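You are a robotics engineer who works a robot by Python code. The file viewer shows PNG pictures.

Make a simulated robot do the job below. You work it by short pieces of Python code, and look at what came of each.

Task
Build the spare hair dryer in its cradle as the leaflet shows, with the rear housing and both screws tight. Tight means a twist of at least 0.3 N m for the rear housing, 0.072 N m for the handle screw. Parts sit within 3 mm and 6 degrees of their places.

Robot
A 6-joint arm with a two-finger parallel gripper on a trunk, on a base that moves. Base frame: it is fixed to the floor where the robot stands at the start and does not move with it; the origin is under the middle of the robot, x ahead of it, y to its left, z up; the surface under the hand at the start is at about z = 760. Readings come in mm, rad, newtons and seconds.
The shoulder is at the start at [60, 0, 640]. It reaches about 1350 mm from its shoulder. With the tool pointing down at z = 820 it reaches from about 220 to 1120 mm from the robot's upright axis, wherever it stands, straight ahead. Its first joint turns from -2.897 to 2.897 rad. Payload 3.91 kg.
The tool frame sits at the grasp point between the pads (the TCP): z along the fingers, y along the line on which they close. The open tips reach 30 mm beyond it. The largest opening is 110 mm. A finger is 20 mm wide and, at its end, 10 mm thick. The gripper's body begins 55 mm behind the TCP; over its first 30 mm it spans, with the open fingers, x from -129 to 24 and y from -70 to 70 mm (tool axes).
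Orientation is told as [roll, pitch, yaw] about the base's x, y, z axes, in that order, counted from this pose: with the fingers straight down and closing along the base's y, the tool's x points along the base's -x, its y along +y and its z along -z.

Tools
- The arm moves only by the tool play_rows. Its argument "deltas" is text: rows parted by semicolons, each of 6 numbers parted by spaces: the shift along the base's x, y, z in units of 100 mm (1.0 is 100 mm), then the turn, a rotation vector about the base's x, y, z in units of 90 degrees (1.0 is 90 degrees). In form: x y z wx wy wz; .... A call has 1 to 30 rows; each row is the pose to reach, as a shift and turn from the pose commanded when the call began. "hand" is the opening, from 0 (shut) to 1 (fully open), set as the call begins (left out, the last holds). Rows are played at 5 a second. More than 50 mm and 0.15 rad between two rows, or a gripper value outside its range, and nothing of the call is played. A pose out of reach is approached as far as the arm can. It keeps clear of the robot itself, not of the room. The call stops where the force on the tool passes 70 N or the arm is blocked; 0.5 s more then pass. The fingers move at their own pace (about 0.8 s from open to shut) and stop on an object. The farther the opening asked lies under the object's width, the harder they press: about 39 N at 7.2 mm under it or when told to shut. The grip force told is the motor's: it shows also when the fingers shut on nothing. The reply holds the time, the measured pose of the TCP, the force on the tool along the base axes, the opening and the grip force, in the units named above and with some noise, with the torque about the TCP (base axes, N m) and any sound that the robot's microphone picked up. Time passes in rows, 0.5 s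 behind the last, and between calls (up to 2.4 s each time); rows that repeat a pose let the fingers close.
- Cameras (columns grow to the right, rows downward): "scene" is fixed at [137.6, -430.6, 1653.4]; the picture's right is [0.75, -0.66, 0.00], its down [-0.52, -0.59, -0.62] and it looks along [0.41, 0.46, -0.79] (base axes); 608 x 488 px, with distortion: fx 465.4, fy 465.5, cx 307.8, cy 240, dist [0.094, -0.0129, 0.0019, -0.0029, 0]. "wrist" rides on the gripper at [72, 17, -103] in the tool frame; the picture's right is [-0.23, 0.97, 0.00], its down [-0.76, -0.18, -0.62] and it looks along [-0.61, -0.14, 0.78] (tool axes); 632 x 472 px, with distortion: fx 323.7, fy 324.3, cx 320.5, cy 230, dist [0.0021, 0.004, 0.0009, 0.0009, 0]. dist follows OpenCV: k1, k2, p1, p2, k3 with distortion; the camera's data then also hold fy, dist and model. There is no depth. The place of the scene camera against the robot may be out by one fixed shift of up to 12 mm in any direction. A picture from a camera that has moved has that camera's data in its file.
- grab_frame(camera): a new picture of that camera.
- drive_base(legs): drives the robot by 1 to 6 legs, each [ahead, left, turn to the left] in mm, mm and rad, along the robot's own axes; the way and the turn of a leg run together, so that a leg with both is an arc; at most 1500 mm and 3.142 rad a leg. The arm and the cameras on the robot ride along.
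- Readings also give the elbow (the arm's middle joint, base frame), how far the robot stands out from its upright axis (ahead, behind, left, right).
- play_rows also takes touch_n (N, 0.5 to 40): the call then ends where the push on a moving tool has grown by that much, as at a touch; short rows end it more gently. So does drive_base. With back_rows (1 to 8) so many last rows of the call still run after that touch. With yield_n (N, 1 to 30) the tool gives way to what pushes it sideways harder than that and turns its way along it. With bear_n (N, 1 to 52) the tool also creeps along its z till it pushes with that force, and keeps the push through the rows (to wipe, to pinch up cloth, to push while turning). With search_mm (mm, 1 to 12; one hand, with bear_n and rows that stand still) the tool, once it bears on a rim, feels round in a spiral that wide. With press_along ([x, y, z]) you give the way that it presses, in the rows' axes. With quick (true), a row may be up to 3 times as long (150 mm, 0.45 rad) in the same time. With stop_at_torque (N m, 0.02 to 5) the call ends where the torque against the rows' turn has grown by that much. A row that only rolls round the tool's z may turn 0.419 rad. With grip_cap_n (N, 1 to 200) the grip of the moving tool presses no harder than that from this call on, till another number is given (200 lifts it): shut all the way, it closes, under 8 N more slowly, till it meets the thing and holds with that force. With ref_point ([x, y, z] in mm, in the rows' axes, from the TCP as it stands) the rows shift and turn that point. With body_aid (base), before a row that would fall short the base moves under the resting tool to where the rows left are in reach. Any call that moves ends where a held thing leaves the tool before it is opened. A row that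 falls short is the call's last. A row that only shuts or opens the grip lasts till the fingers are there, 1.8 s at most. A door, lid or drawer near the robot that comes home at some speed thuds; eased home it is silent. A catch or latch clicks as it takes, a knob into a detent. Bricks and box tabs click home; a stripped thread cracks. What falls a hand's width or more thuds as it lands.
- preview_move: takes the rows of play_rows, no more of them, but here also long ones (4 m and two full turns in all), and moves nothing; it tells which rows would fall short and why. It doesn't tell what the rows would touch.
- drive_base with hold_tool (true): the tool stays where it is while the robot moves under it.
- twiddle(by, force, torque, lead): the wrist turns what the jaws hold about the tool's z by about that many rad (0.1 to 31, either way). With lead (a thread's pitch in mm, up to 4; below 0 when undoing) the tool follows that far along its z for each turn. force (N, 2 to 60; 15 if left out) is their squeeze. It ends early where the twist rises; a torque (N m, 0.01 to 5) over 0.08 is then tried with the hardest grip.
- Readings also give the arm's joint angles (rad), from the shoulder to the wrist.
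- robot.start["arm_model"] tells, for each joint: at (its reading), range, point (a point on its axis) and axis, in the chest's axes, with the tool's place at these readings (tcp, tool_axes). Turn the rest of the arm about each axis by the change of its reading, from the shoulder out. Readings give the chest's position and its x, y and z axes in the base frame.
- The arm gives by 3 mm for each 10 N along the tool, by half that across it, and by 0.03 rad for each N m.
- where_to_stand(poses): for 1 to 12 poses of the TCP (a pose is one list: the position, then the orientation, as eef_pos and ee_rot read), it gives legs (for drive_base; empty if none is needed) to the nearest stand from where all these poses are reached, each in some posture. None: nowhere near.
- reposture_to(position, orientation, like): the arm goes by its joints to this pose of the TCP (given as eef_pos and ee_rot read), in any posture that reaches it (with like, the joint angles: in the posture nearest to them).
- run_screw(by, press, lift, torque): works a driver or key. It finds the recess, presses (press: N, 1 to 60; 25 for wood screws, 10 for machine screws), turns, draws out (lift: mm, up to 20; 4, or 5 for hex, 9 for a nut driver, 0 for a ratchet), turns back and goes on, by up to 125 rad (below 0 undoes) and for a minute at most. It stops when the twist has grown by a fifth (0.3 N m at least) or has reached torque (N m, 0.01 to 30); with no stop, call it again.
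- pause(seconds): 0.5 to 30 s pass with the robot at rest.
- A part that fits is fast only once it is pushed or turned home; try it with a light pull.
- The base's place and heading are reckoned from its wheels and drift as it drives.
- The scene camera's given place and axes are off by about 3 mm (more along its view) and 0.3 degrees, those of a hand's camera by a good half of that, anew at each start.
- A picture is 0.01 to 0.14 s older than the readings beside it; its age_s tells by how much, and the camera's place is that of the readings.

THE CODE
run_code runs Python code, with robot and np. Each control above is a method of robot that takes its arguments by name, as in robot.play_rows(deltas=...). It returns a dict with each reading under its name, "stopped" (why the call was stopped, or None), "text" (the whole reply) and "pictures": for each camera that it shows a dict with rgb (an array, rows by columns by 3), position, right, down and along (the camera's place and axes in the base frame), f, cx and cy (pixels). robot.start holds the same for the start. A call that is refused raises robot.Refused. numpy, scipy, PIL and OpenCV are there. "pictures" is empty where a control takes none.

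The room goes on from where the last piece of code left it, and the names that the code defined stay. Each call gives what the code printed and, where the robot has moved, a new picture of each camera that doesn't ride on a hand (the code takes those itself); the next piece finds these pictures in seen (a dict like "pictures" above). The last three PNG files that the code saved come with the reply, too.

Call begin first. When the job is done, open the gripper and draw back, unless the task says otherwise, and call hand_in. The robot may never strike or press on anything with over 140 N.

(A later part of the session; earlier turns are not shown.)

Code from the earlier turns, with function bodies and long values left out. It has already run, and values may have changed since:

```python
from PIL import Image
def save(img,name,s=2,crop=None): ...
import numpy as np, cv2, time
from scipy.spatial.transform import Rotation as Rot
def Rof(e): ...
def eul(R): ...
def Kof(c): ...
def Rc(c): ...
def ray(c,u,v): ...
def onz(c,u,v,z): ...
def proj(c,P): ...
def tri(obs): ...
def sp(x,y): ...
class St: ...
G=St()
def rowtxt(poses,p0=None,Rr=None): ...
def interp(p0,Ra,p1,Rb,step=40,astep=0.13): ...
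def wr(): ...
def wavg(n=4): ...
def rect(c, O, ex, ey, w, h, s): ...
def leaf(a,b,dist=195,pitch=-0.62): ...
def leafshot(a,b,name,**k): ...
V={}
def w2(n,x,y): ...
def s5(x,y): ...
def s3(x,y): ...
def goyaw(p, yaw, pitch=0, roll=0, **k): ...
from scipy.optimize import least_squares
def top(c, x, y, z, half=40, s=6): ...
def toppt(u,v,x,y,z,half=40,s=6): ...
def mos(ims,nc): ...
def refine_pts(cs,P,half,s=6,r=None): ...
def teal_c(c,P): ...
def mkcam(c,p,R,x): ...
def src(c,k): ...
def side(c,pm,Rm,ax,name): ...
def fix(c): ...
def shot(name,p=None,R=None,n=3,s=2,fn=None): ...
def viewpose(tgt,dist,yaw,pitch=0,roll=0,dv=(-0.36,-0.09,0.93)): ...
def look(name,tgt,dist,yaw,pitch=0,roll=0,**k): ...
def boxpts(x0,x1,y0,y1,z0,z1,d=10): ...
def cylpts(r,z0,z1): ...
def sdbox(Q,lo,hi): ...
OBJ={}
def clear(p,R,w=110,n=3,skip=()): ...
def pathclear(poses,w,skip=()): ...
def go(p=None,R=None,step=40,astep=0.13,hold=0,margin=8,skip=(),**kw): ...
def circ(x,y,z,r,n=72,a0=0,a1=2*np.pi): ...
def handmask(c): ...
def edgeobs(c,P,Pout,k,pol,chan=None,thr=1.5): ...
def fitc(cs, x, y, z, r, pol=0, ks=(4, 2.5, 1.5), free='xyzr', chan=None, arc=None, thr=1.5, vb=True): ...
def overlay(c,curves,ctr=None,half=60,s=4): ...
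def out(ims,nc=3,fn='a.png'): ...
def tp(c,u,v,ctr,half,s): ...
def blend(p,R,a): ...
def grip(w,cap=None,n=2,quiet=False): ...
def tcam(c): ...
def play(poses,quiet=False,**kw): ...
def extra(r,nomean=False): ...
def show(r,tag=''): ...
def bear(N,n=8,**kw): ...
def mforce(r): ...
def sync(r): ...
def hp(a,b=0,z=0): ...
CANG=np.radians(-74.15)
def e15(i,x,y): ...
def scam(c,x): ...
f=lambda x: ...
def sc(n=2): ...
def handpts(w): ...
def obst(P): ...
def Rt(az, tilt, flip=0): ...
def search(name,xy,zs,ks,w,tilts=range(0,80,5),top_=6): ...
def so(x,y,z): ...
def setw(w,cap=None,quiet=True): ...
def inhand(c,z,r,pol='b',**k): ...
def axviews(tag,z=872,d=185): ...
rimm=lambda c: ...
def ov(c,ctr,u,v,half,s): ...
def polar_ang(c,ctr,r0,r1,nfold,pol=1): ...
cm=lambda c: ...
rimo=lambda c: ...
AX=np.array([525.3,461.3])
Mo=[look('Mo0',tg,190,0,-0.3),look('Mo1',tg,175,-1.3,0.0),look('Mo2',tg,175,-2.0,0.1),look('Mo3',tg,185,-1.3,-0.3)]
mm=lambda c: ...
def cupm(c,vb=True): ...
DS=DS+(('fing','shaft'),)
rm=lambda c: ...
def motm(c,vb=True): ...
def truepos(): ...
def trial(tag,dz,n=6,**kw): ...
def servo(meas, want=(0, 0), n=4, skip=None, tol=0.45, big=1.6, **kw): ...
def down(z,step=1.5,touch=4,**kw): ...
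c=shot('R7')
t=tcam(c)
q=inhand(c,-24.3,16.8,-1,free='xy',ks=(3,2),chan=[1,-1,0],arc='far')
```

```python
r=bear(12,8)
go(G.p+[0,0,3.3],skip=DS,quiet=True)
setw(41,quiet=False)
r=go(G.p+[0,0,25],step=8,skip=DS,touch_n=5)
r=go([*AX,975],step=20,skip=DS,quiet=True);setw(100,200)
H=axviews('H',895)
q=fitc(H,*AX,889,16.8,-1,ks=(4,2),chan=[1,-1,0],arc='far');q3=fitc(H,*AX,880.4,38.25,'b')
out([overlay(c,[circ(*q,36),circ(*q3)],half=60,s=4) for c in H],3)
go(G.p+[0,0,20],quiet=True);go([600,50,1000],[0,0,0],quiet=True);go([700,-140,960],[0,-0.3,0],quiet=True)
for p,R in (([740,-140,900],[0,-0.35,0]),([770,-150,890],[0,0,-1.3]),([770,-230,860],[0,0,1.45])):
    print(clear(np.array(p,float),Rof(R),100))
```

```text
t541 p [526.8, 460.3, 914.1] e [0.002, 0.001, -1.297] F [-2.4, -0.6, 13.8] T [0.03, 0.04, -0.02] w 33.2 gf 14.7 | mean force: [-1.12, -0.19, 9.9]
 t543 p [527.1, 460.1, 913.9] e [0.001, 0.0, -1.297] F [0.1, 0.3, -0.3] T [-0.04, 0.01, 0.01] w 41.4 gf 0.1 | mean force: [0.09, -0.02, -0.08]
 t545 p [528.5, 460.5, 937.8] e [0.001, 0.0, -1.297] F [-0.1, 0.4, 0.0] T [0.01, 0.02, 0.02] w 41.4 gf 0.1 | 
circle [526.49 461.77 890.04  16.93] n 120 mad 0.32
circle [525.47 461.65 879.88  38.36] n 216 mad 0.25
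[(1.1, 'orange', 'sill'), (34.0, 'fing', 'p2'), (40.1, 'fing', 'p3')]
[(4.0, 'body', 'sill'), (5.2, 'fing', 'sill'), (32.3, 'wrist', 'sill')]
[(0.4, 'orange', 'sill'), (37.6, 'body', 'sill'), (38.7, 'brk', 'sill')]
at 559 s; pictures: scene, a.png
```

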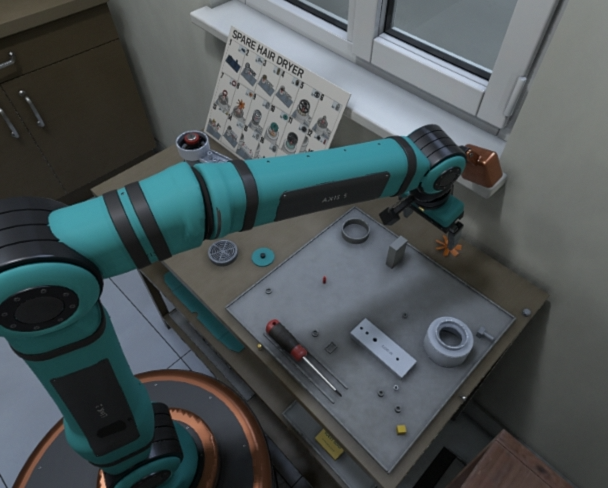

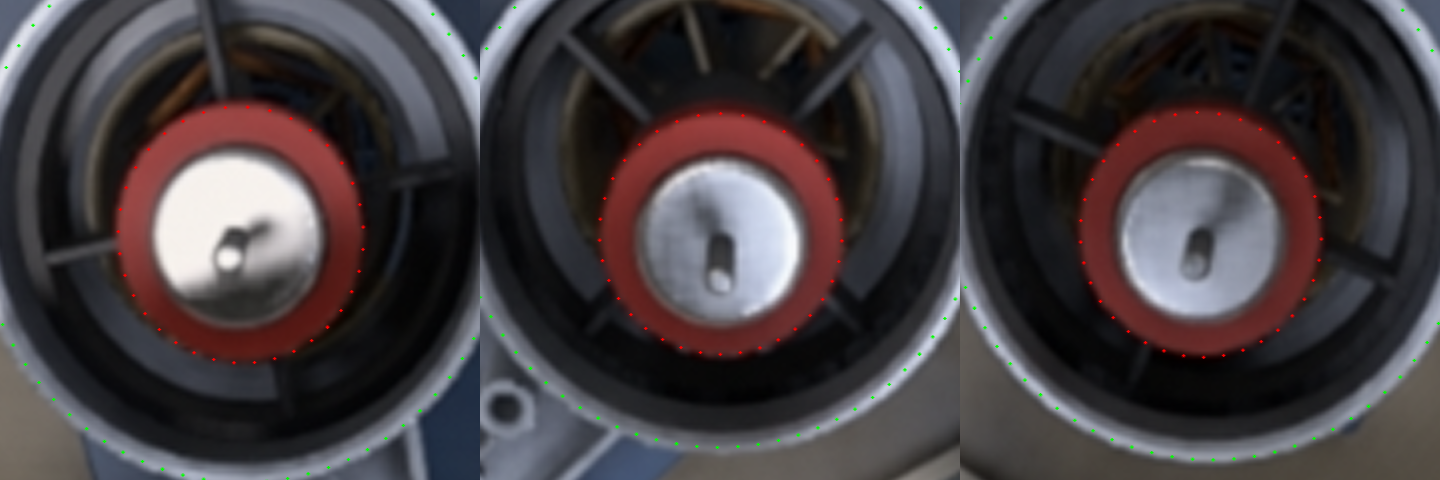

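```python
def safe(p,R,w=None): 
    return clear(np.array(p,float),Rof(R) if len(np.shape(R))==1 else R,w or G.last['grip_width'],2)
go([690,-170,930],[0,-0.5,0],quiet=True)
ps=[([745,-165,835],[0,-0.75,0.3])]
for p,R in ps: print(safe(p,R))
Fn=[]
Fn.append(shot('Fn0',[735,-170,860],[0,-0.7,0.25]))
go([700,-190,900],[0,-0.3,0.7],quiet=True,hand=70/110);
R=Rt(np.radians(75),0.15);print(safe([760,-225,860],R))
go([730,-230,880],R,quiet=True)
Fn.append(shot('Fn1',[760,-215,850],R))
go([700,-190,930],[0,0,0.5],quiet=True);go([720,-150,930],[0,0,-1.4],quiet=True)
R=Rof([0,0,-1.5]);R=Rot.from_euler('y',-0.3).as_matrix()@R;print(safe([785,-135,860],R))
Fn.append(shot('Fn2',[785,-135,860],R))
Fn.append(shot('Fn3',[790,-150,845],Rot.from_euler('y',-0.4).as_matrix()@Rof([0,0.2,-1.5]) if False else Rot.from_euler('y',-0.4).as_matrix()@Rof([0,0,-1.5])))
out([overlay(c,[np.array([[832.7,-129.5,778.8]])],half=80,s=4) for c in Fn],2,'a.png')
```

```text
[(15.2, 'fing', 'p2'), (17.7, 'fing', 'p3')]
[(-5.7, 'orange', 'sill'), (42.0, 'brk', 'sill')]
Traceback (most recent call last):
  File "code75", line 12, in <module>
    Fn.append(shot('Fn1',[760,-215,850],R))
              ~~~~^^^^^^^^^^^^^^^^^^^^^^^^
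  File "code18", line 8, in shot
    if p is not None: go(p,R,hold=2,quiet=True)
                      ~~^^^^^^^^^^^^^^^^^^^^^^^
  File "code20", line 39, in go
    if m[0]<margin: raise RuntimeError('too close %s'%(m,))
                    ^^^^^^^^^^^^^^^^^^^^^^^^^^^^^^^^^^^^^^^
RuntimeError: too close (-2.5, 'orange', 'sill')
at 565 s; pictures: scene
```

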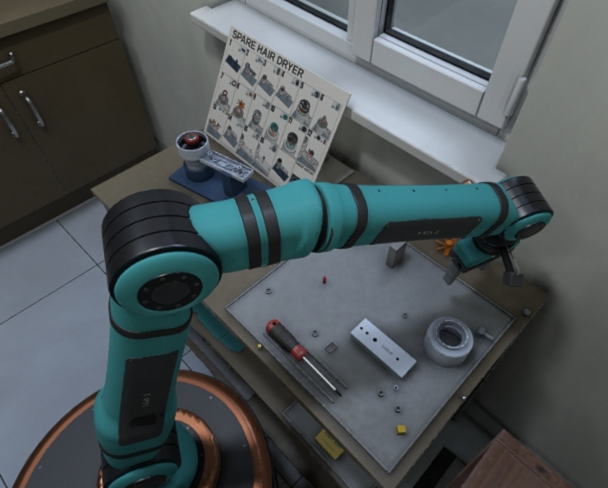

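```python
Fn.append(shot('Fn1'))
go([690,-200,930],[0,0,0.5],quiet=True);go([720,-150,930],[0,0,-1.4],quiet=True)
R=Rot.from_euler('y',-0.35).as_matrix()@Rof([0,0,-1.5]);print(safe([785,-135,860],R))
Fn.append(shot('Fn2',[785,-135,860],R))
R=Rot.from_euler('y',-0.5).as_matrix()@Rof([0,0,-1.5]);print(safe([805,-140,835],R))
Fn.append(shot('Fn3',[805,-140,835],R))
out([overlay(c,[np.array([[832.7,-129.5,778.8]])],half=80,s=4) for c in Fn],2,'a.png')
```

```text
Traceback (most recent call last):
  File "code76", line 3, in <module>
    go([690,-200,930],[0,0,0.5],quiet=True);go([720,-150,930],[0,0,-1.4],quiet=True)
    ~~^^^^^^^^^^^^^^^^^^^^^^^^^^^^^^^^^^^^^
  File "code20", line 39, in go
    if m[0]<margin: raise RuntimeError('too close %s'%(m,))
                    ^^^^^^^^^^^^^^^^^^^^^^^^^^^^^^^^^^^^^^^
RuntimeError: too close (3.9, 'orange', 'sill')
at 565 s; pictures: none, as the robot has not moved
```

```python
go([660,-220,930],quiet=True);go([660,-200,930],[0,0,0],quiet=True);go([680,-150,930],[0,0,-1.4],quiet=True)
R=Rot.from_euler('y',-0.35).as_matrix()@Rof([0,0,-1.5]);print(safe([785,-135,860],R))
go([740,-140,900],R,quiet=True)
Fn.append(shot('Fn2',[785,-135,860],R))
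R=Rot.from_euler('y',-0.55).as_matrix()@Rof([0,0,-1.5]);print(safe([805,-145,835],R))
Fn.append(shot('Fn3',[805,-145,835],R))
out([overlay(c,[np.array([[832.7,-129.5,778.8]])],half=80,s=4) for c in Fn],2,'a.png')
```

```text
[(20.0, 'body', 'sill'), (31.4, 'fing', 'sill')]
[(15.5, 'fing', 'fan'), (22.7, 'fing', 'table')]
at 575 s; pictures: scene, a.png
```

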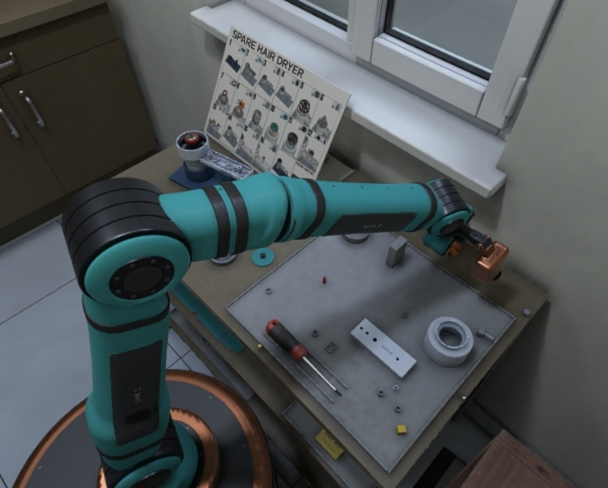

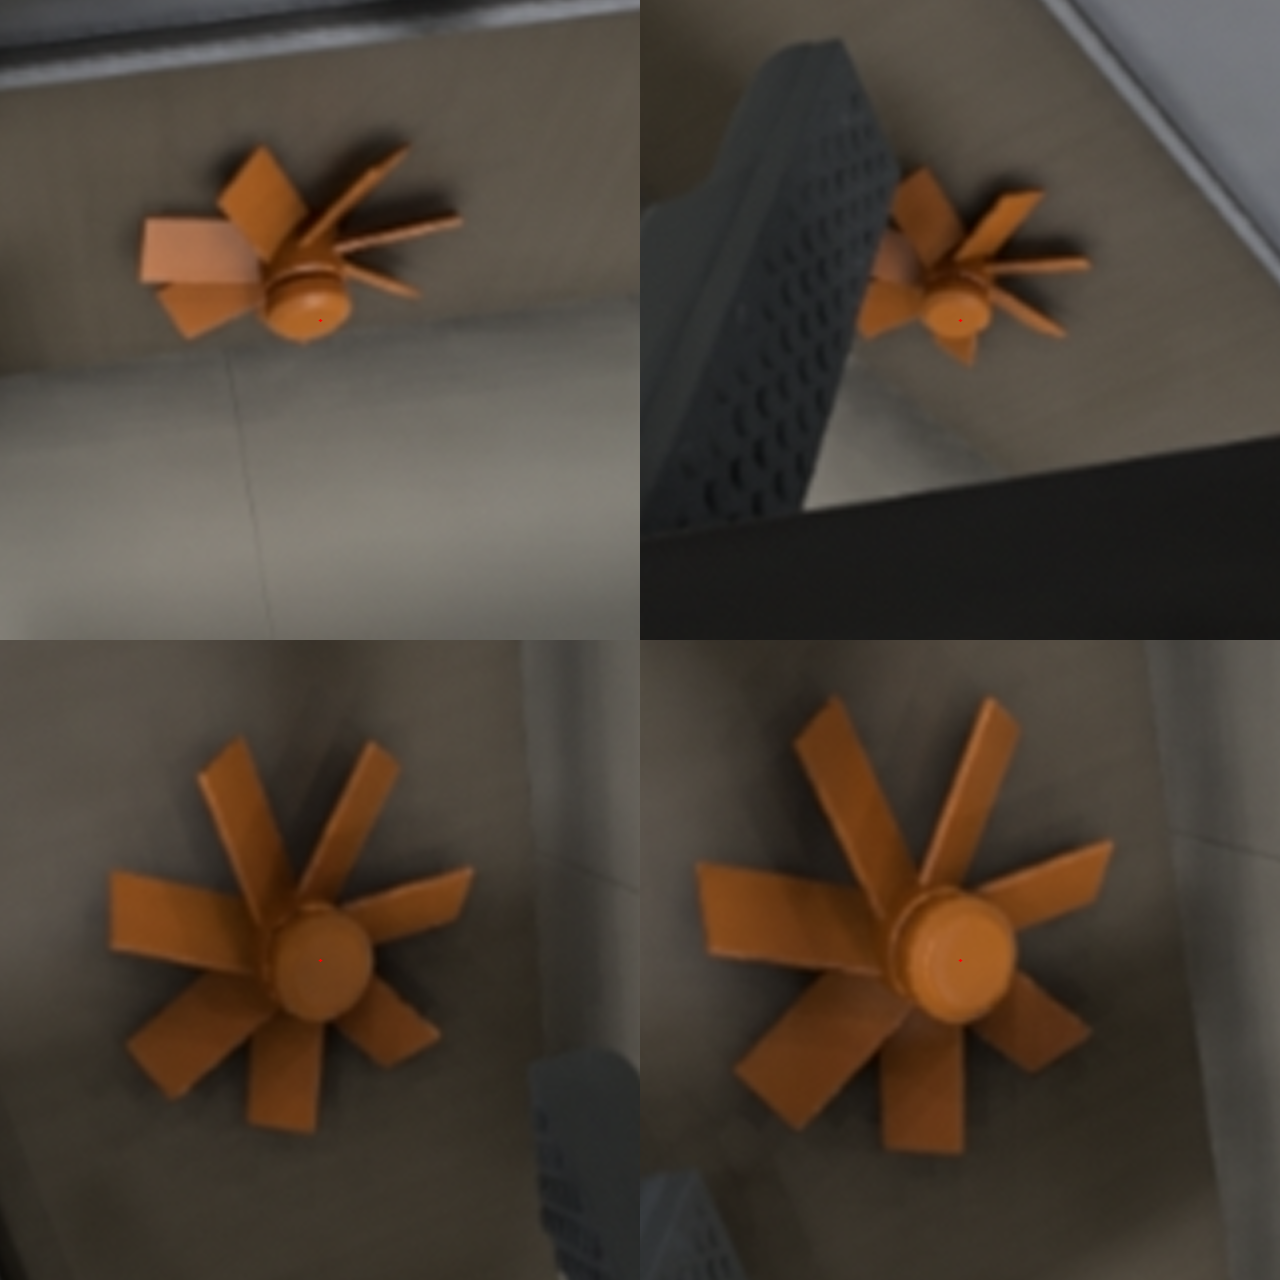

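```python
ct=[832.7,-129.5,778.8]
P,rs=tri([ov(Fn[0],ct,309,316,80,4),ov(Fn[1],ct,317,317,80,4),ov(Fn[2],ct,324,326,80,4),ov(Fn[3],ct,324,320,80,4)]);print('cap',P,rs);fcap=P
for obs in ([(0,221,203),(2,112,305),(3,71,313),(1,251,207)],[(0,263,147),(2,113,232),(3,58,223),(1,286,169)],[(0,142,280),(2,175,458),(3,160,490)],[(0,147,220),(2,128,406),(3,96,431)]):
    P,rs=tri([ov(Fn[i],ct,u,v,80,4) for i,u,v in obs]);print(P,np.hypot(*(P-fcap)[:2]),np.abs(rs).max())
res=[]
for yaw in range(-180,180,10):
  for tx in range(-40,41,5):
    for ty in range(-60,1,5):
        R=Rot.from_rotvec(np.radians([tx,ty,0])).as_matrix()@Rof([0,0,np.radians(yaw)])
        if abs(R[2,1])>0.15: continue
        low=max((R@np.array([a,b,30]))[2]*-1 for a in(-10,10) for b in(-18,18))
        p=np.array([fcap[0],fcap[1],775])-R[:,2]*26; p[2]=772+low
        cl=clear(p,R,22,2,skip=(('fing','fan'),('fing','table')));res.append((cl[0][0],yaw,tx,ty,round(np.degrees(R[2,1]),1),cl))
res.sort(key=lambda x:-x[0])
for r in res[:8]: print(r)
```

```text
cap [ 833.51 -130.56  777.76] [array([1. , 0.4]), array([-0.6, -0.5]), array([-0.2, -0.6]), array([-0.2,  1.1])]
[ 821.61 -138.4   750.6 ] 14.246521766809558 26.0
[ 825.74 -129.7   734.21] 7.817508380050054 21.2
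[ 811.06 -153.19  771.4 ] 31.87064516617051 13.4
[ 808.18 -148.26  760.66] 30.895053827373967 17.4
(10.3, 120, -20, -20, np.float64(-7.0), [(10.3, 'j5', 'sill'), (11.4, 'cam', 'sill')])
(10.1, 130, -20, -25, np.float64(-6.0), [(10.1, 'orange', 'table'), (10.5, 'cam', 'sill')])
(7.5, 120, -25, -20, np.float64(-4.6), [(7.5, 'j5', 'sill'), (9.0, 'orange', 'table')])
(7.0, 10, 15, -55, np.float64(4.4), [(7.0, 'orange', 'sill'), (7.5, 'cam', 'table')])
(5.5, 10, 20, -55, np.float64(8.5), [(5.5, 'cam', 'table'), (7.2, 'orange', 'sill')])
(4.0, 120, -25, -25, np.float64(-8.6), [(4.0, 'orange', 'table'), (16.8, 'body', 'p2')])
(3.1, 20, 25, -50, np.float64(5.4), [(3.1, 'orange', 'sill'), (10.9, 'cam', 'table')])
(2.6, 30, 30, -50, np.float64(0.8), [(2.6, 'cam', 'table'), (3.7, 'orange', 'sill')])
at 575 s; pictures: none, as the robot has not moved
```

```python
RD=Rot.from_euler('y',-0.5).as_matrix()@Rof([0,0,-1.5])
edge=np.array([0,-8.5,30.])
pD=np.array([833.2,-130,778.3])-RD@edge
del OBJ['fan']
print(pD,clear(pD,RD,0,4),clear(pD+[-7,-140,0],RD,0,4))
go(G.p+[0,0,12],quiet=True);setw(0,10)
go(pD+[0,0,14],RD,step=10,hold=2,quiet=True)
c=shot('Fd0');out([overlay(c,[circ(833.2,-130,778.3,8,24),np.array([[x,-8.5,30] for x in range(-10,11,2)])@c['R'].T+c['P']],half=80,s=5)],1)
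r=down(pD[2]-5,step=1,touch=2.5);print(r['eef_pos'][2]-pD[2])
c=shot('Fd1');out([overlay(c,[circ(833.2,-130,778.3,8,24)],half=80,s=5)],1,'b.png')
```

```text
[ 826.26 -129.4   808.69] [(17.2, 'fing', 'table'), (23.0, 'body', 'sill'), (25.3, 'body', 'p2'), (32.5, 'body', 'p3')] [(17.2, 'fing', 'table'), (55.4, 'body', 'wall'), (56.9, 'cam', 'sill'), (58.3, 'fing', 'wall')]
 t585 p [827.7, -130.3, 810.5] e [0.501, -0.034, -1.509] F [0.0, -0.6, 1.6] T [0.01, 0.01, 0.01] w 0.0 gf 30.3 | stopped in row 15: TOUCH
1.8076142880239559
at 585 s; pictures: scene, a.png, b.png
```

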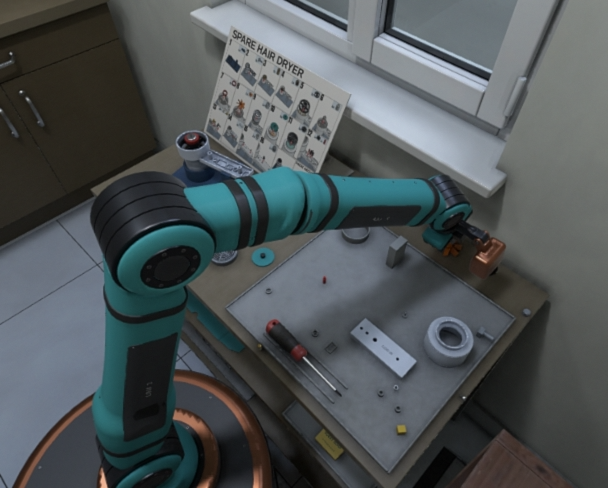

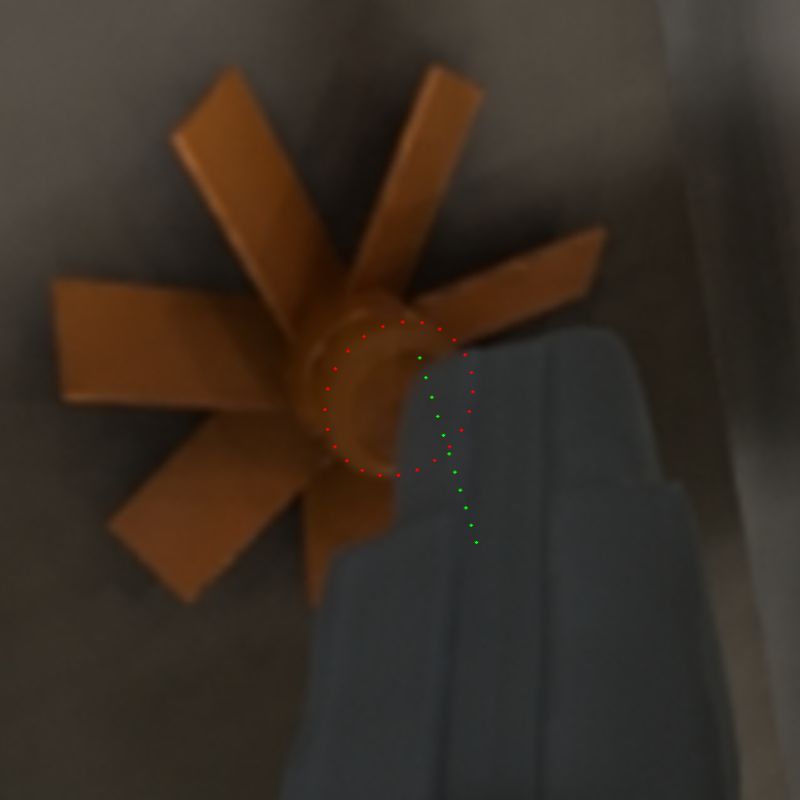

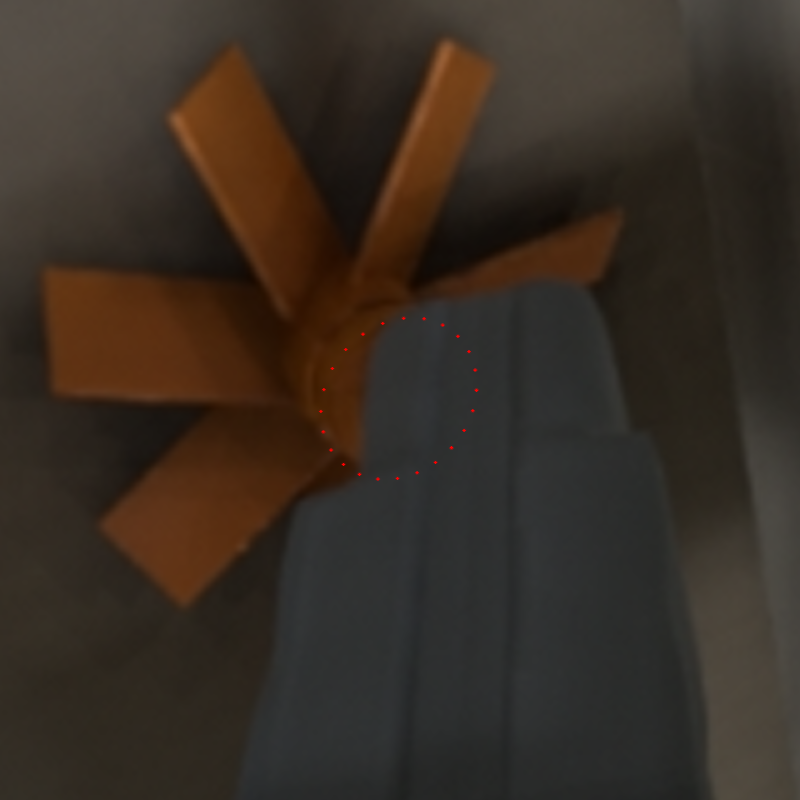

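```python
def drag(d,N=3,step=2.5):
    p0=G.p.copy();R_=G.R.copy()
    ps=interp(G.p,G.R,G.p+np.array(d,float),G.R,step)
    r=robot.play_rows(deltas=rowtxt(ps),bear_n=N,press_along=[0,0,-1]);G.last=r
    G.p=ps[-1][0].copy();G.p[2]=r['eef_pos'][2]-0.3*max(0,r['wrist_force'][2]);show(r);return r
r=drag([-0.6,-10,0],step=1.5)
c=shot('Fd2')
out([V['Fd1']['rgb'][60:260,200:420],c['rgb'][60:260,200:420]],2);save(np.array(Image.open('a.png')),'a.png',3)
```

```text
t587 p [826.0, -140.7, 811.0] e [0.501, -0.033, -1.509] F [0.4, 1.9, 1.0] T [0.06, -0.01, 0.05] w 0.0 gf 30.7 |
at 587 s; pictures: scene, a.png
```

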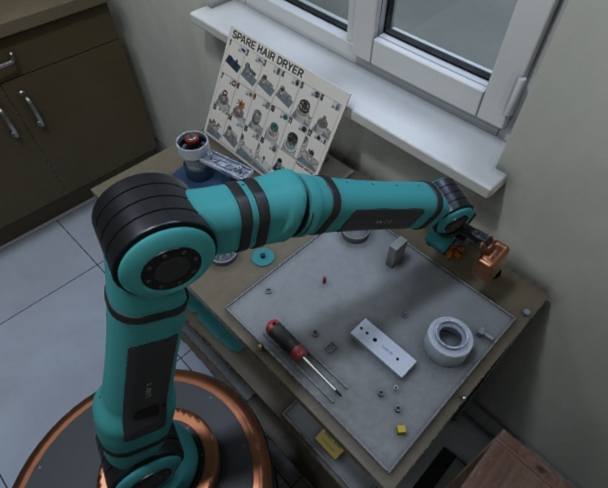

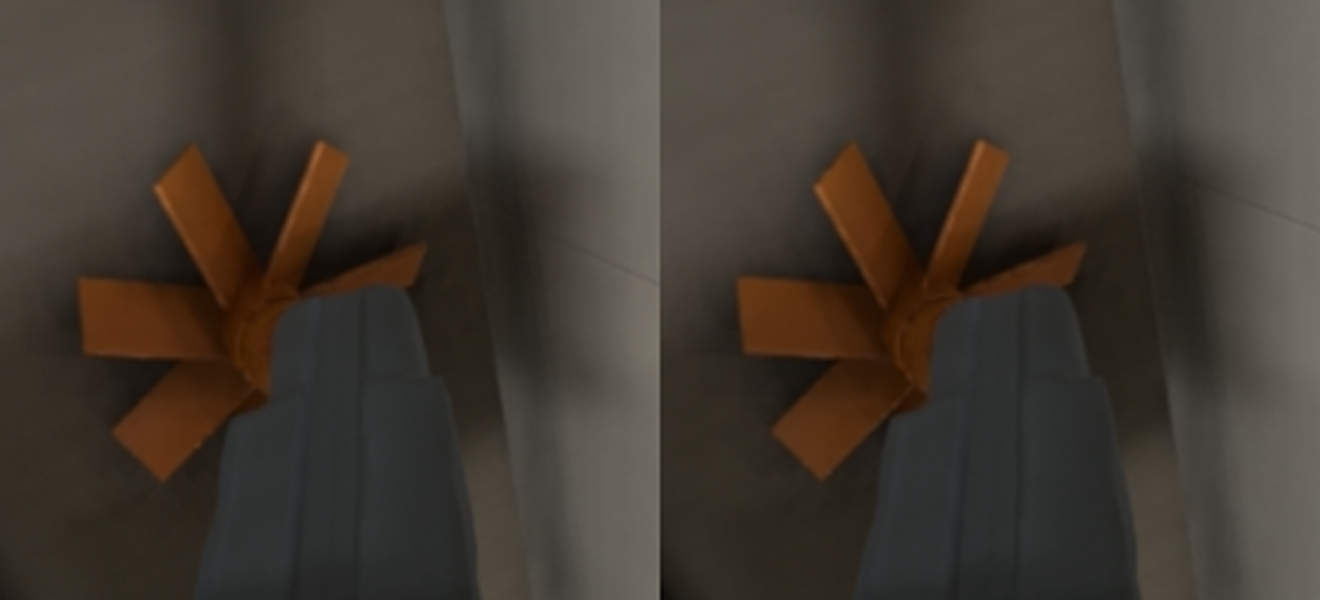

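```python
a=onz(*ov(Mo[1],[744.1,-310,812.4],553,437,100,3.5),769);b=onz(*w2('R6',1003,250),769);print(a,b)
xr=lambda y:a[0]+(b[0]-a[0])*(y-a[1])/(b[1]-a[1]);print(xr(-200),xr(-280))
ims=[]
for yy in (-185,-230,-278):
    fy=G.p[1]-0.6; fx=G.p[0]+6.2
    tx=max(xr(yy)+32+6,fx-5)
    r=drag([tx-fx,yy-fy,0],step=2.5);c=shot('Fd');ims.append(cv2.resize(c['rgb'][40:280,180:440],None,fx=2,fy=2))
    if r['stopped']: break
out(ims,3)
```

```text
[ 783.98 -344.22  769.  ] [756.8  102.38 769.  ]
775.2010533385856 780.0695555930819
 t591 p [819.7, -184.7, 810.4] e [0.503, -0.032, -1.506] F [-0.3, 1.0, 3.0] T [0.08, 0.01, -0.02] w 0.0 gf 30.3 | 
 t595 p [814.7, -229.7, 809.6] e [0.501, -0.03, -1.507] F [0.0, 1.4, 3.1] T [0.03, 0.01, -0.02] w 0.0 gf 30.4 | 
 t600 p [812.1, -276.3, 811.5] e [0.501, -0.031, -1.509] F [0.4, 0.9, 4.7] T [0.03, 0.0, 0.0] w 0.0 gf 30.4 |
at 600 s; pictures: scene, a.png
```

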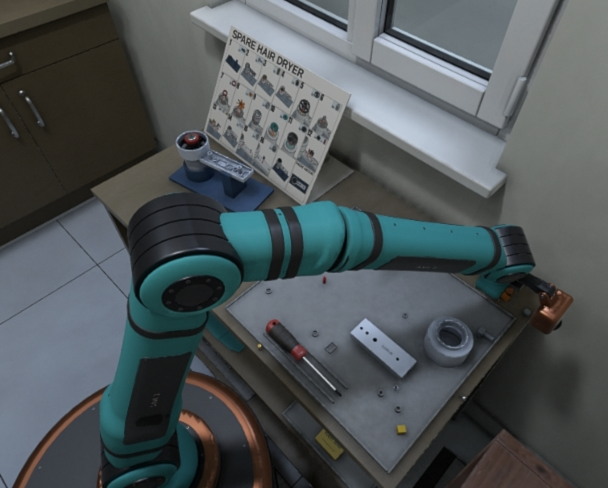

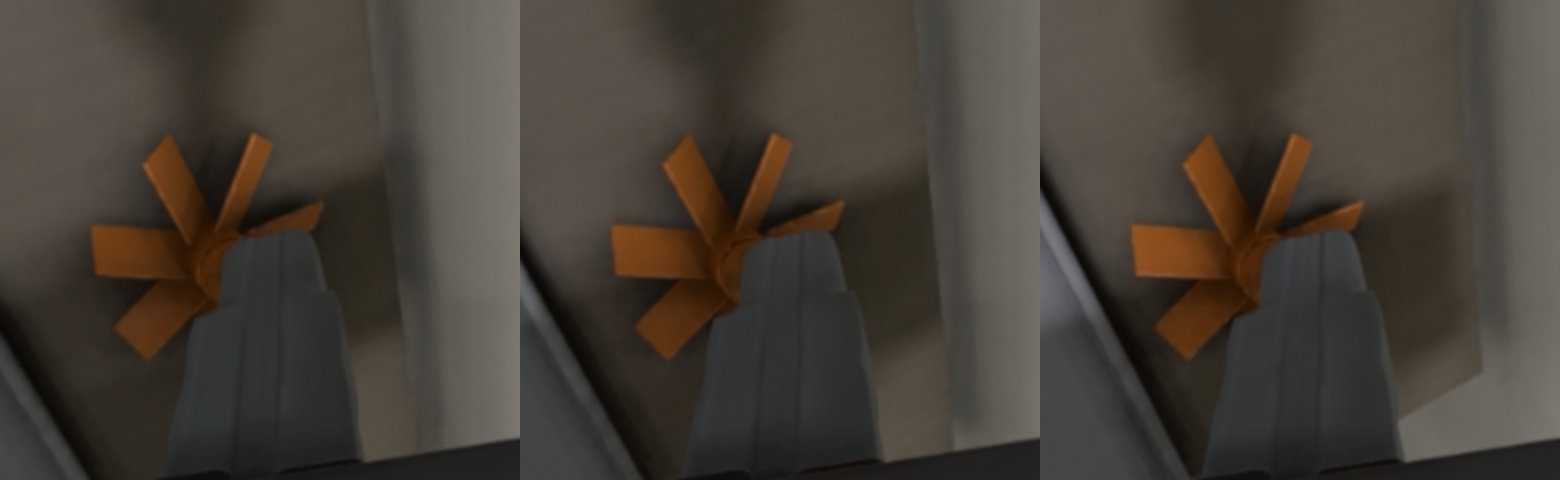

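```python
go(G.p+[0,0,30],step=8,quiet=True);setw(50,200)
Fv=[shot('Fv0',[800,-278,835],Rot.from_euler('y',-0.4).as_matrix()@Rof([0,0,-1.4]))]
YF=np.radians(-78)
Fv.append(shot('Fv1',[812,-262,840],[0,0,YF]))
Fv.append(shot('Fv2',[814,-295,835],[0,0,YF]))
Fv.append(shot('Fv3',[817,-277,822],[0,0,YF]))
ct=[818.5,-277.5,779]
out([overlay(c,[np.array([ct])],half=80,s=4) for c in Fv],2,'a.png')
```

```text
at 606 s; pictures: scene, a.png
```

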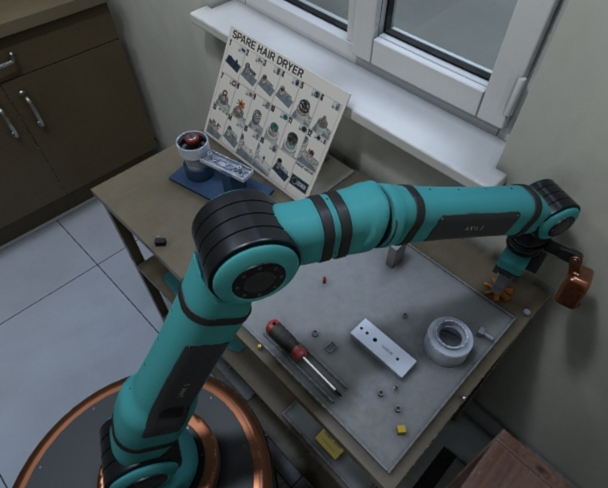

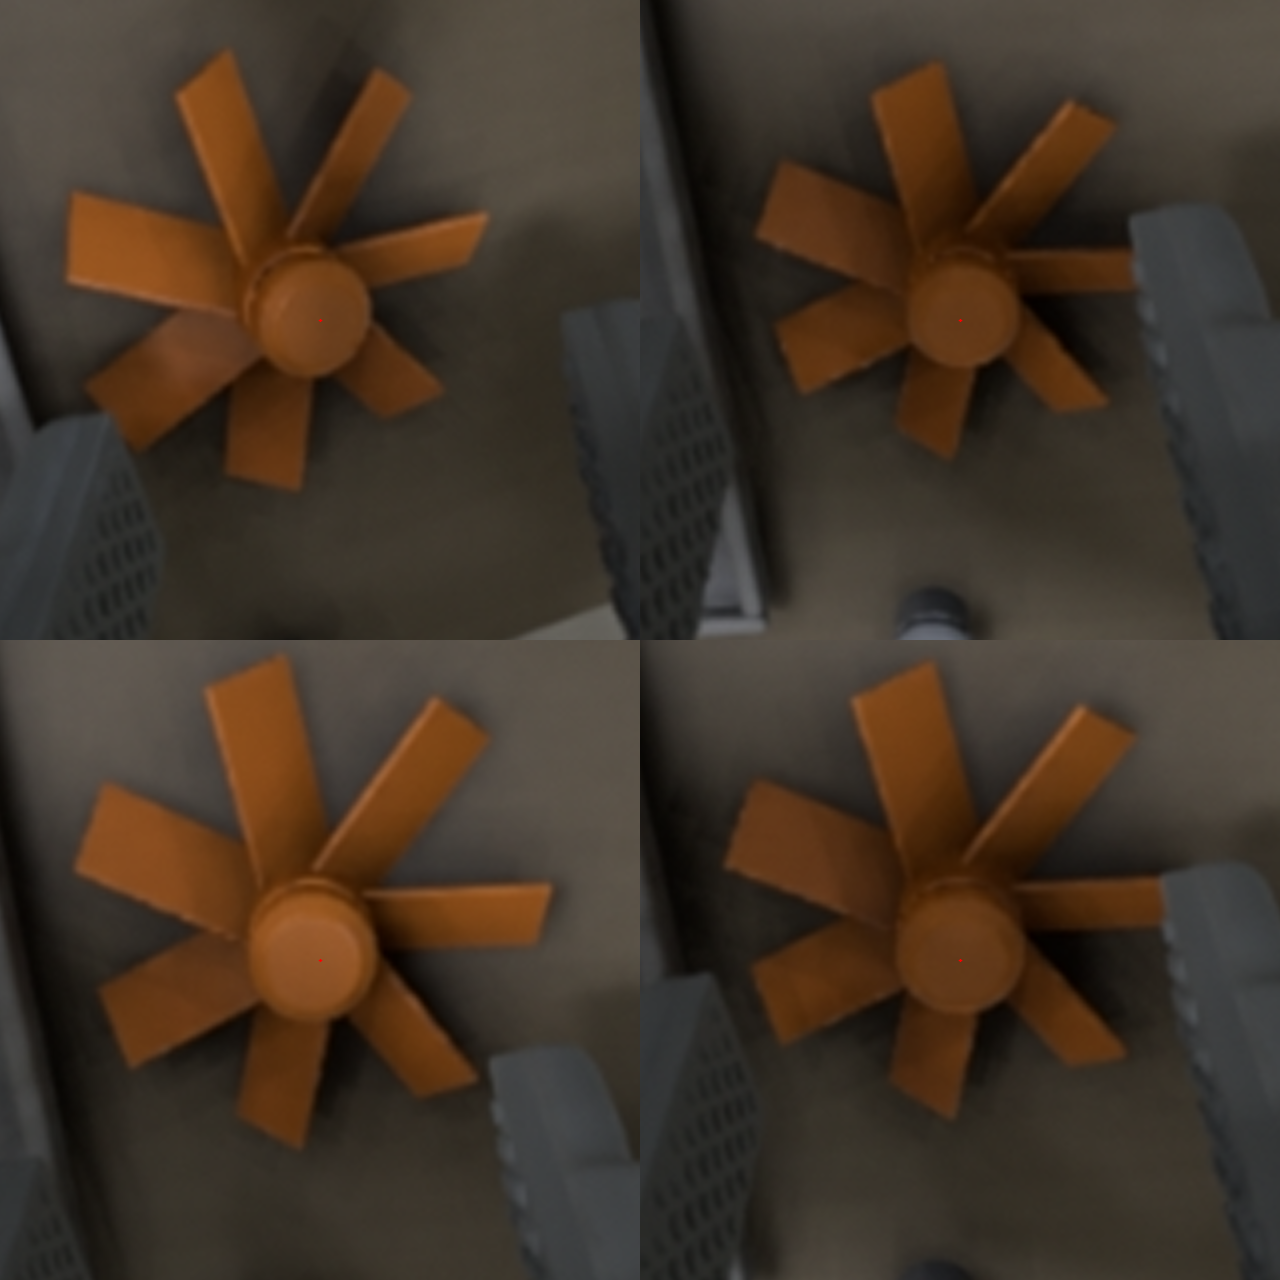

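```python
FO={0:{0:((177,96),(230,50)),1:((378,68),(411,95)),2:((488,213),(468,262)),3:((443,390),(388,417)),4:((300,490),(226,472)),5:((137,452),(86,386)),6:((67,279),(74,192))},
1:{0:((872,97),(941,62)),1:((1074,100),(1116,125)),3:((1108,403),(1058,411)),4:((952,460),(897,427)),5:((803,395),(775,326)),6:((757,235),(785,161))},
2:{0:((206,690),(287,655)),1:((437,697),(489,736)),2:((552,885),(535,943)),3:((477,1080),(422,1097)),4:((302,1149),(237,1114)),5:((132,1069),(100,990)),6:((76,868),(107,783))},
3:{0:((852,700),(934,661)),1:((1083,705),(1135,737)),3:((1126,1055),(1073,1065)),4:((953,1119),(891,1080)),5:((783,1046),(751,968)),6:((725,864),(759,780))}}
def fanpts(x):
    cx,cy,ph,r,da,zu,zl=x;o=[]
    for k in range(7):
        a=ph-k*2*np.pi/7;o.append([[cx+r*np.cos(a+da),cy+r*np.sin(a+da),zu],[cx+r*np.cos(a-da),cy+r*np.sin(a-da),zl]])
    return np.array(o)
def f(x):
    Pm=fanpts(x[:7]);o=[]
    for i,dd in FO.items():
        for k,uv in dd.items():
            for j in (0,1): o+=list(proj(Fv[i],Pm[k,j]+x[7+3*i:10+3*i])[0]-ov(Fv[i],ct,uv[j][0]%640,uv[j][1]%640,80,4)[1:])
    return np.r_[o,x[7:]/0.5*0.4]
s=least_squares(f,np.r_[818,-277,1.9,31,0.15,771,761,np.zeros(12)]);FX=s.x[:7];print(s.x,np.std(s.fun))
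fc=fitc(Fv,FX[0],FX[1],778,8,-1,ks=(3,2),arc='far',chan=[1,0,0])
out([overlay(c,[circ(*fc,24),fanpts(FX).reshape(-1,3)],half=70,s=4) for c in Fv],2,'a.png')
```

```text
[ 818.47 -278.11    1.81   30.82    0.15  767.65  760.83    0.15   -0.21   -0.18    0.59    0.18    0.38   -0.84   -0.12   -0.25    0.1     0.16    0.05] 0.32499824744026456
circle [ 818.34 -278.    777.43    7.92] n 157 mad 0.26
at 606 s; pictures: a.png
```

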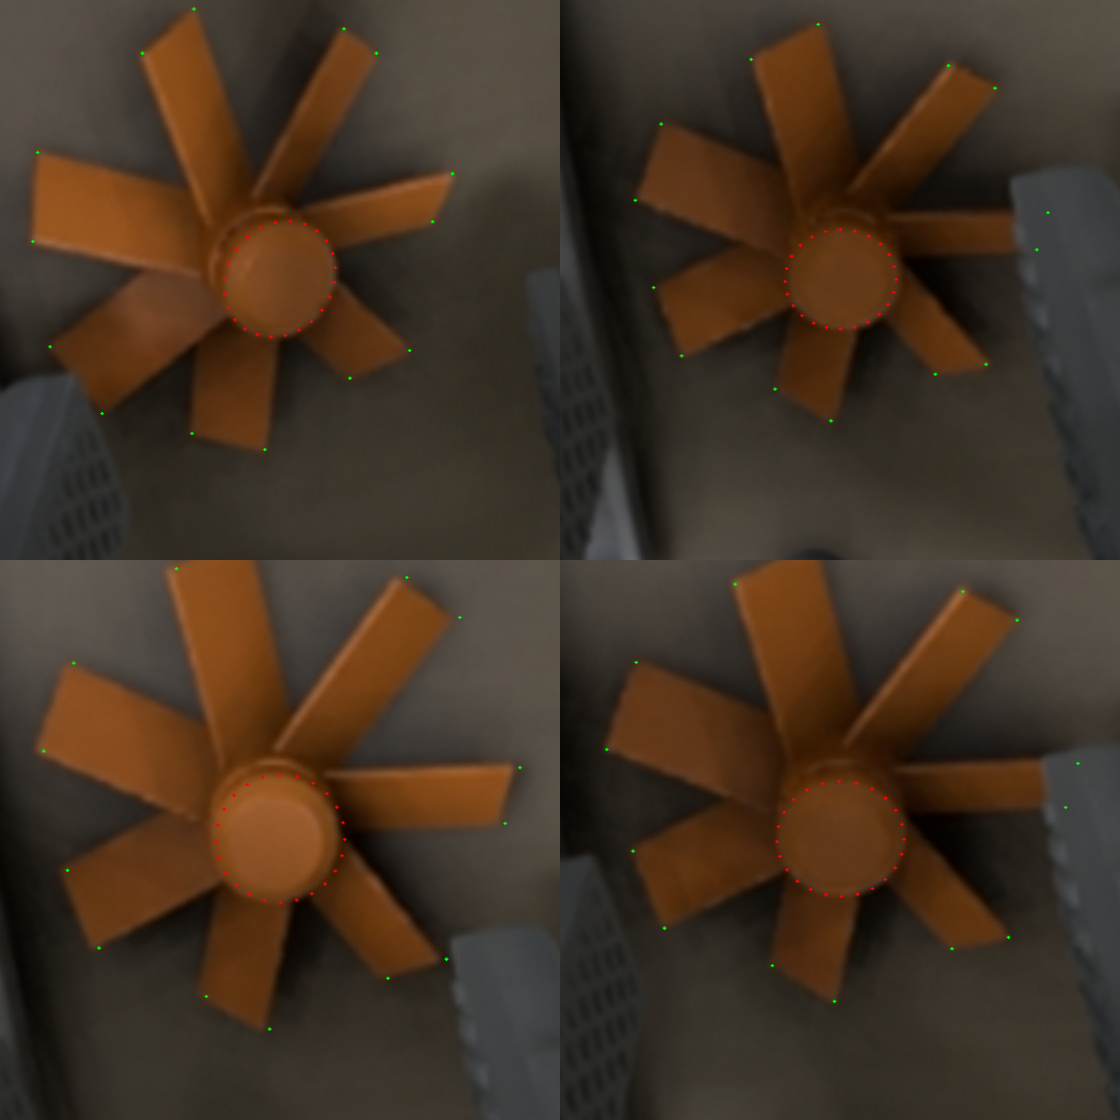

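```python
cq=[526.49,461.77,890.04]
sh,rs=tri([ov(H[0],cq,229,257,60,4),ov(H[1],cq,241,281,60,4),ov(H[2],cq,235,267,60,4)]);print('shaft',sh,rs)
for c,uv in zip(H,((229,257),(241,281),(235,267))):
    q=fitc([c],*AX,880.5,38.3,'b',free='xyz',vb=False);print(q,onz(*ov(c,cq,*uv,60,4),q[2]+26.5)-q[:3])
setw(26)
go([fc[0],fc[1],814],[0,0,YF],quiet=True,hold=1)
fm=lambda c:fitc([c],*fc,-1,free='xy',ks=(4,2),arc='far',chan=[1,0,0],vb=False)[:3]
c,d=servo(fm,n=3)
r=down(799.7,step=2,touch=3)
c=shot('Fv4');print(c['R'].T@(fm(c)-c['P']))
grip(0,22,n=6);zg=G.last['eef_pos'][2]
r=go(G.p+[0,0,12],step=4,touch_n=8)
r=go(G.p+[-50,0,40],step=15);go([700,-250,920],quiet=True)
c=shot('Fv6',fn='a.png');t=tcam(c);V['tt']=t
```

```text
shaft [526.28 461.94 905.75] [array([0.4, 0.5]), array([-0.6, -0.6]), array([0.3, 0.6])]
[525.35 461.99 880.44  38.3 ] [ 0.77  0.37 26.5 ]
[525.66 461.68 880.22  38.3 ] [ 0.71  0.56 26.5 ]
[525.19 461.37 879.94  38.3 ] [ 0.77  0.15 26.5 ]
  servo [-1.92 -0.38 36.89] [ 1.11 -0.48 35.9 ] [ 1.2  -0.32 35.96] [ 0.53  0.16 36.52]
 t611 p [818.8, -278.8, 799.3] e [0.002, 0.0, -1.361] F [-1.1, 0.5, 0.8] T [0.0, -0.01, -0.02] w 25.9 gf 0.0 | 
[ 0.74  0.88 21.32]
 t613 p [818.9, -279.1, 799.4] e [0.0, 0.003, -1.36] F [-0.2, -0.5, 1.1] T [0.0, 0.02, 0.0] w 14.7 gf 19.6 | mean force: [-0.05, 0.39, 1.59]
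 t614 p [818.3, -280.0, 812.0] e [0.0, 0.001, -1.36] F [-0.4, 0.0, -0.3] T [-0.01, 0.01, 0.03] w 14.7 gf 19.9 | 
 t616 p [767.7, -279.5, 850.9] e [0.0, 0.001, -1.36] F [0.4, 0.3, -0.4] T [-0.01, -0.01, 0.01] w 14.7 gf 19.6 |
at 617 s; pictures: scene, a.png
```

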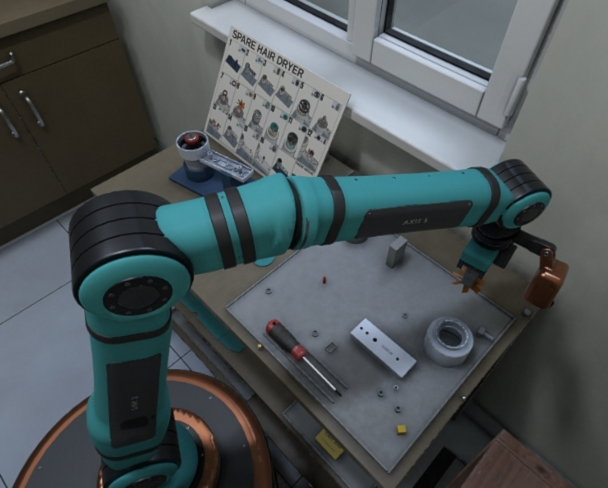

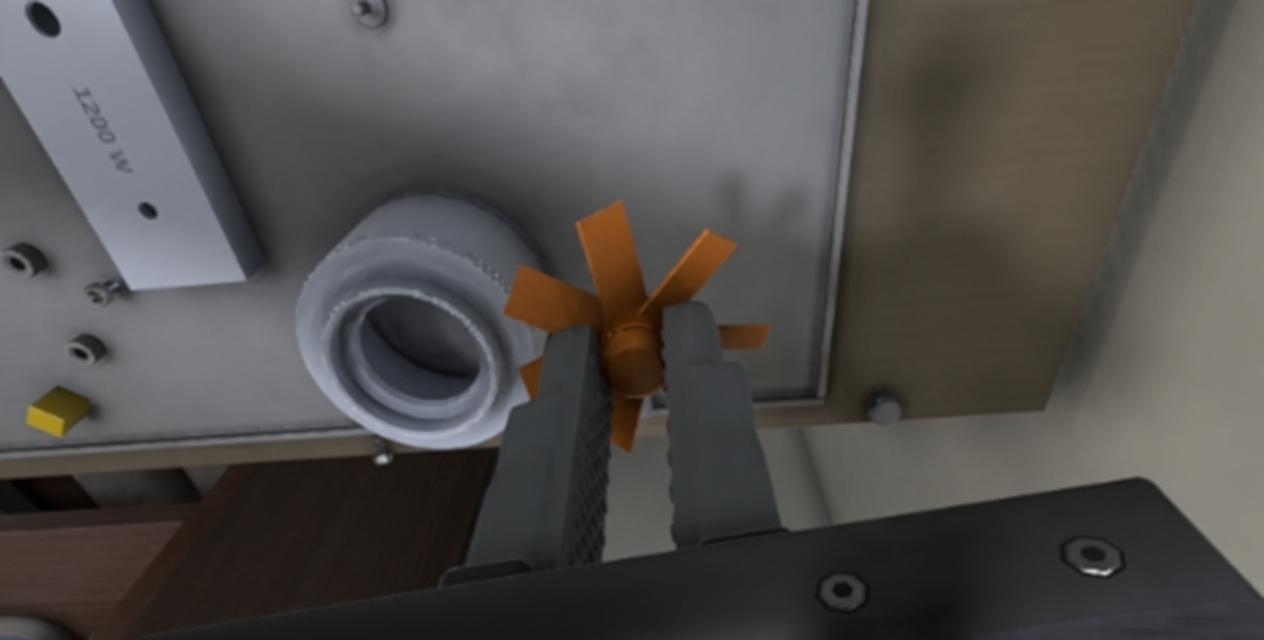

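```python
x0=FX.copy();x0[:2]=0;x0[2]=FX[2]-YF;x0[5:]-=799.4
im=overlay(t,[fanpts(x0).reshape(-1,3)],ctr=[0,0,-35],half=75,s=8);Image.fromarray(im).save('a.png')
print(x0)
```

```text
[  0.     0.     3.18  30.82   0.15 -31.75 -38.57]
at 617 s; pictures: a.png
```

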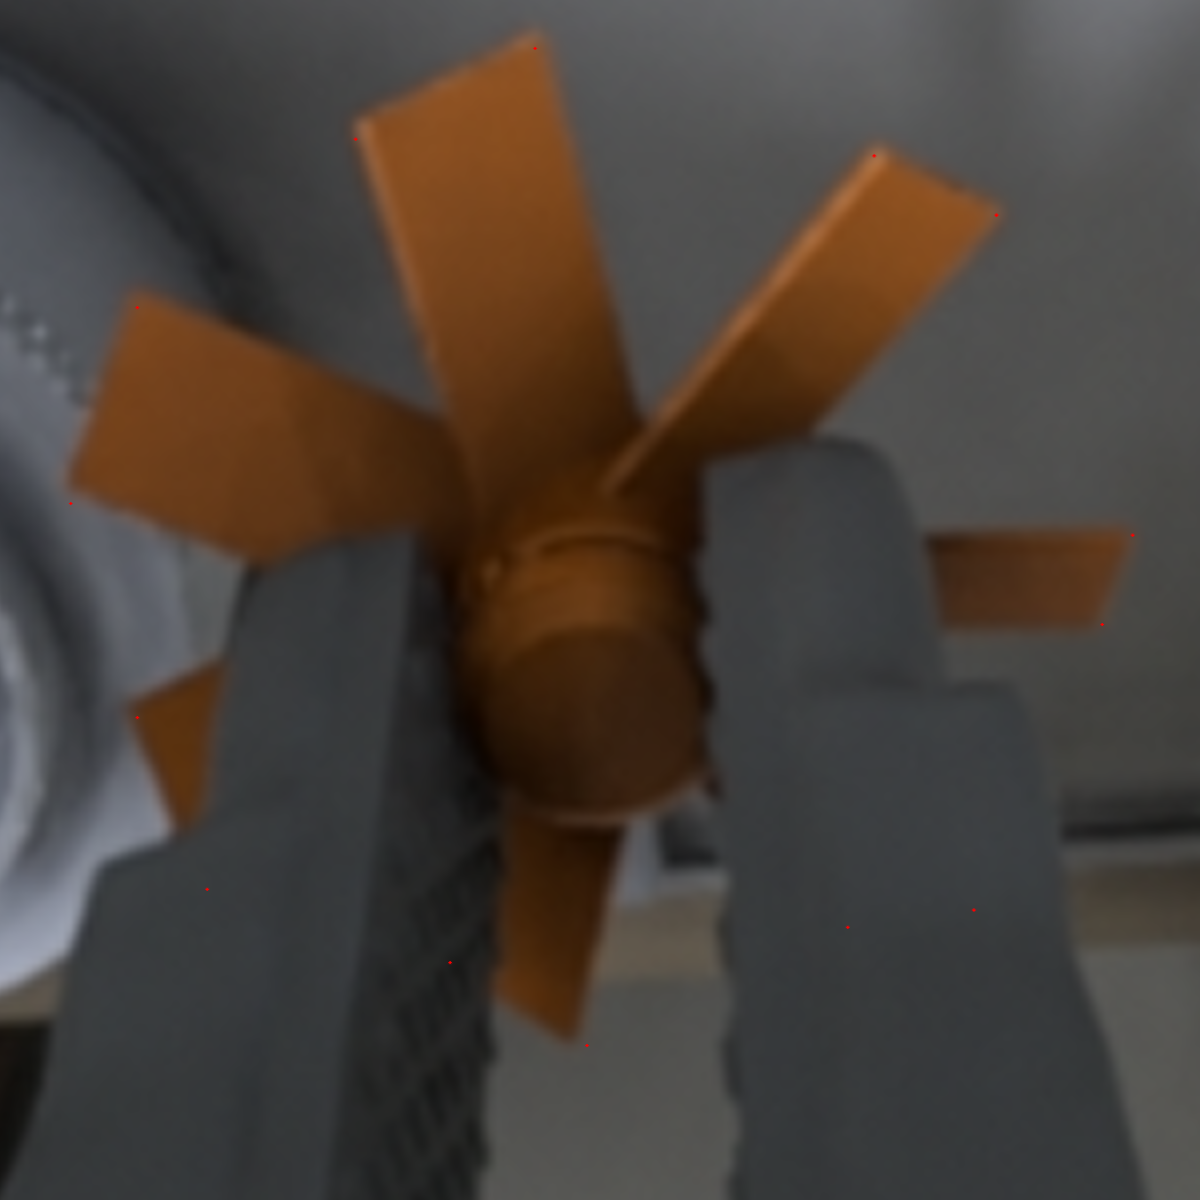

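```python
ob={(0,0):(356,124),(0,1):(540,32),(1,0):(878,144),(1,1):(1002,210),(2,0):(1136,526),(2,1):(1101,628),(4,0):(575,1044),(5,1):(127,708),(6,0):(66,486),(6,1):(135,289)}
def f(v):
    x=x0.copy();x[:3]=v[:3];x[5:]+=v[3];Pm=fanpts(x)
    return np.r_[np.concatenate([proj(t,Pm[k])[0]-ov(t,[0,0,-35],*uv,75,8)[1:] for k,uv in ob.items()]),v[3]*0.8]
s=least_squares(f,[0,0,x0[2],0]);print(s.x,np.std(s.fun))
wantF=np.array([-s.x[0],s.x[1]]);zF=39.1-s.x[3]
go([600,50,1000],quiet=True);go([*AX,1000],[0,0,CANG],quiet=True);go([526.2,461.9,951],quiet=True,hold=1,step=20,skip=DS)
SOFF=np.array([0.75,0.36])
def shm(c):
    q=fitc([c],*AX,880.4,38.3,'b',free='xyz',ks=(4,2),vb=False,chan=[0,0,1])
    z=0.65*q[2]+0.35*880.4; q=fitc([c],q[0],q[1],z,38.3,'b',free='xy',ks=(2,),vb=False,chan=[0,0,1])
    c['q']=q; return np.r_[q[:2]+SOFF,z+26.5]
c,d=servo(shm,want=wantF,n=5)
P=shm(c);out([overlay(c,[circ(P[0],P[1],P[2]-17.7,16.9,36),circ(P[0],P[1],P[2]-14.3,11.8,36),circ(*c['q'])],half=90,s=5)],1,'b.png')
```

```text
[-0.91  0.06  3.16  0.7 ] 0.3403878236046266
  servo [-2.56  0.53 43.53] [ 2.28  0.21 43.41] [ 2.1  -0.21 44.04] [ 1.66  0.03 44.62] [ 1.77  0.08 44.61]
at 626 s; pictures: scene, b.png
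```

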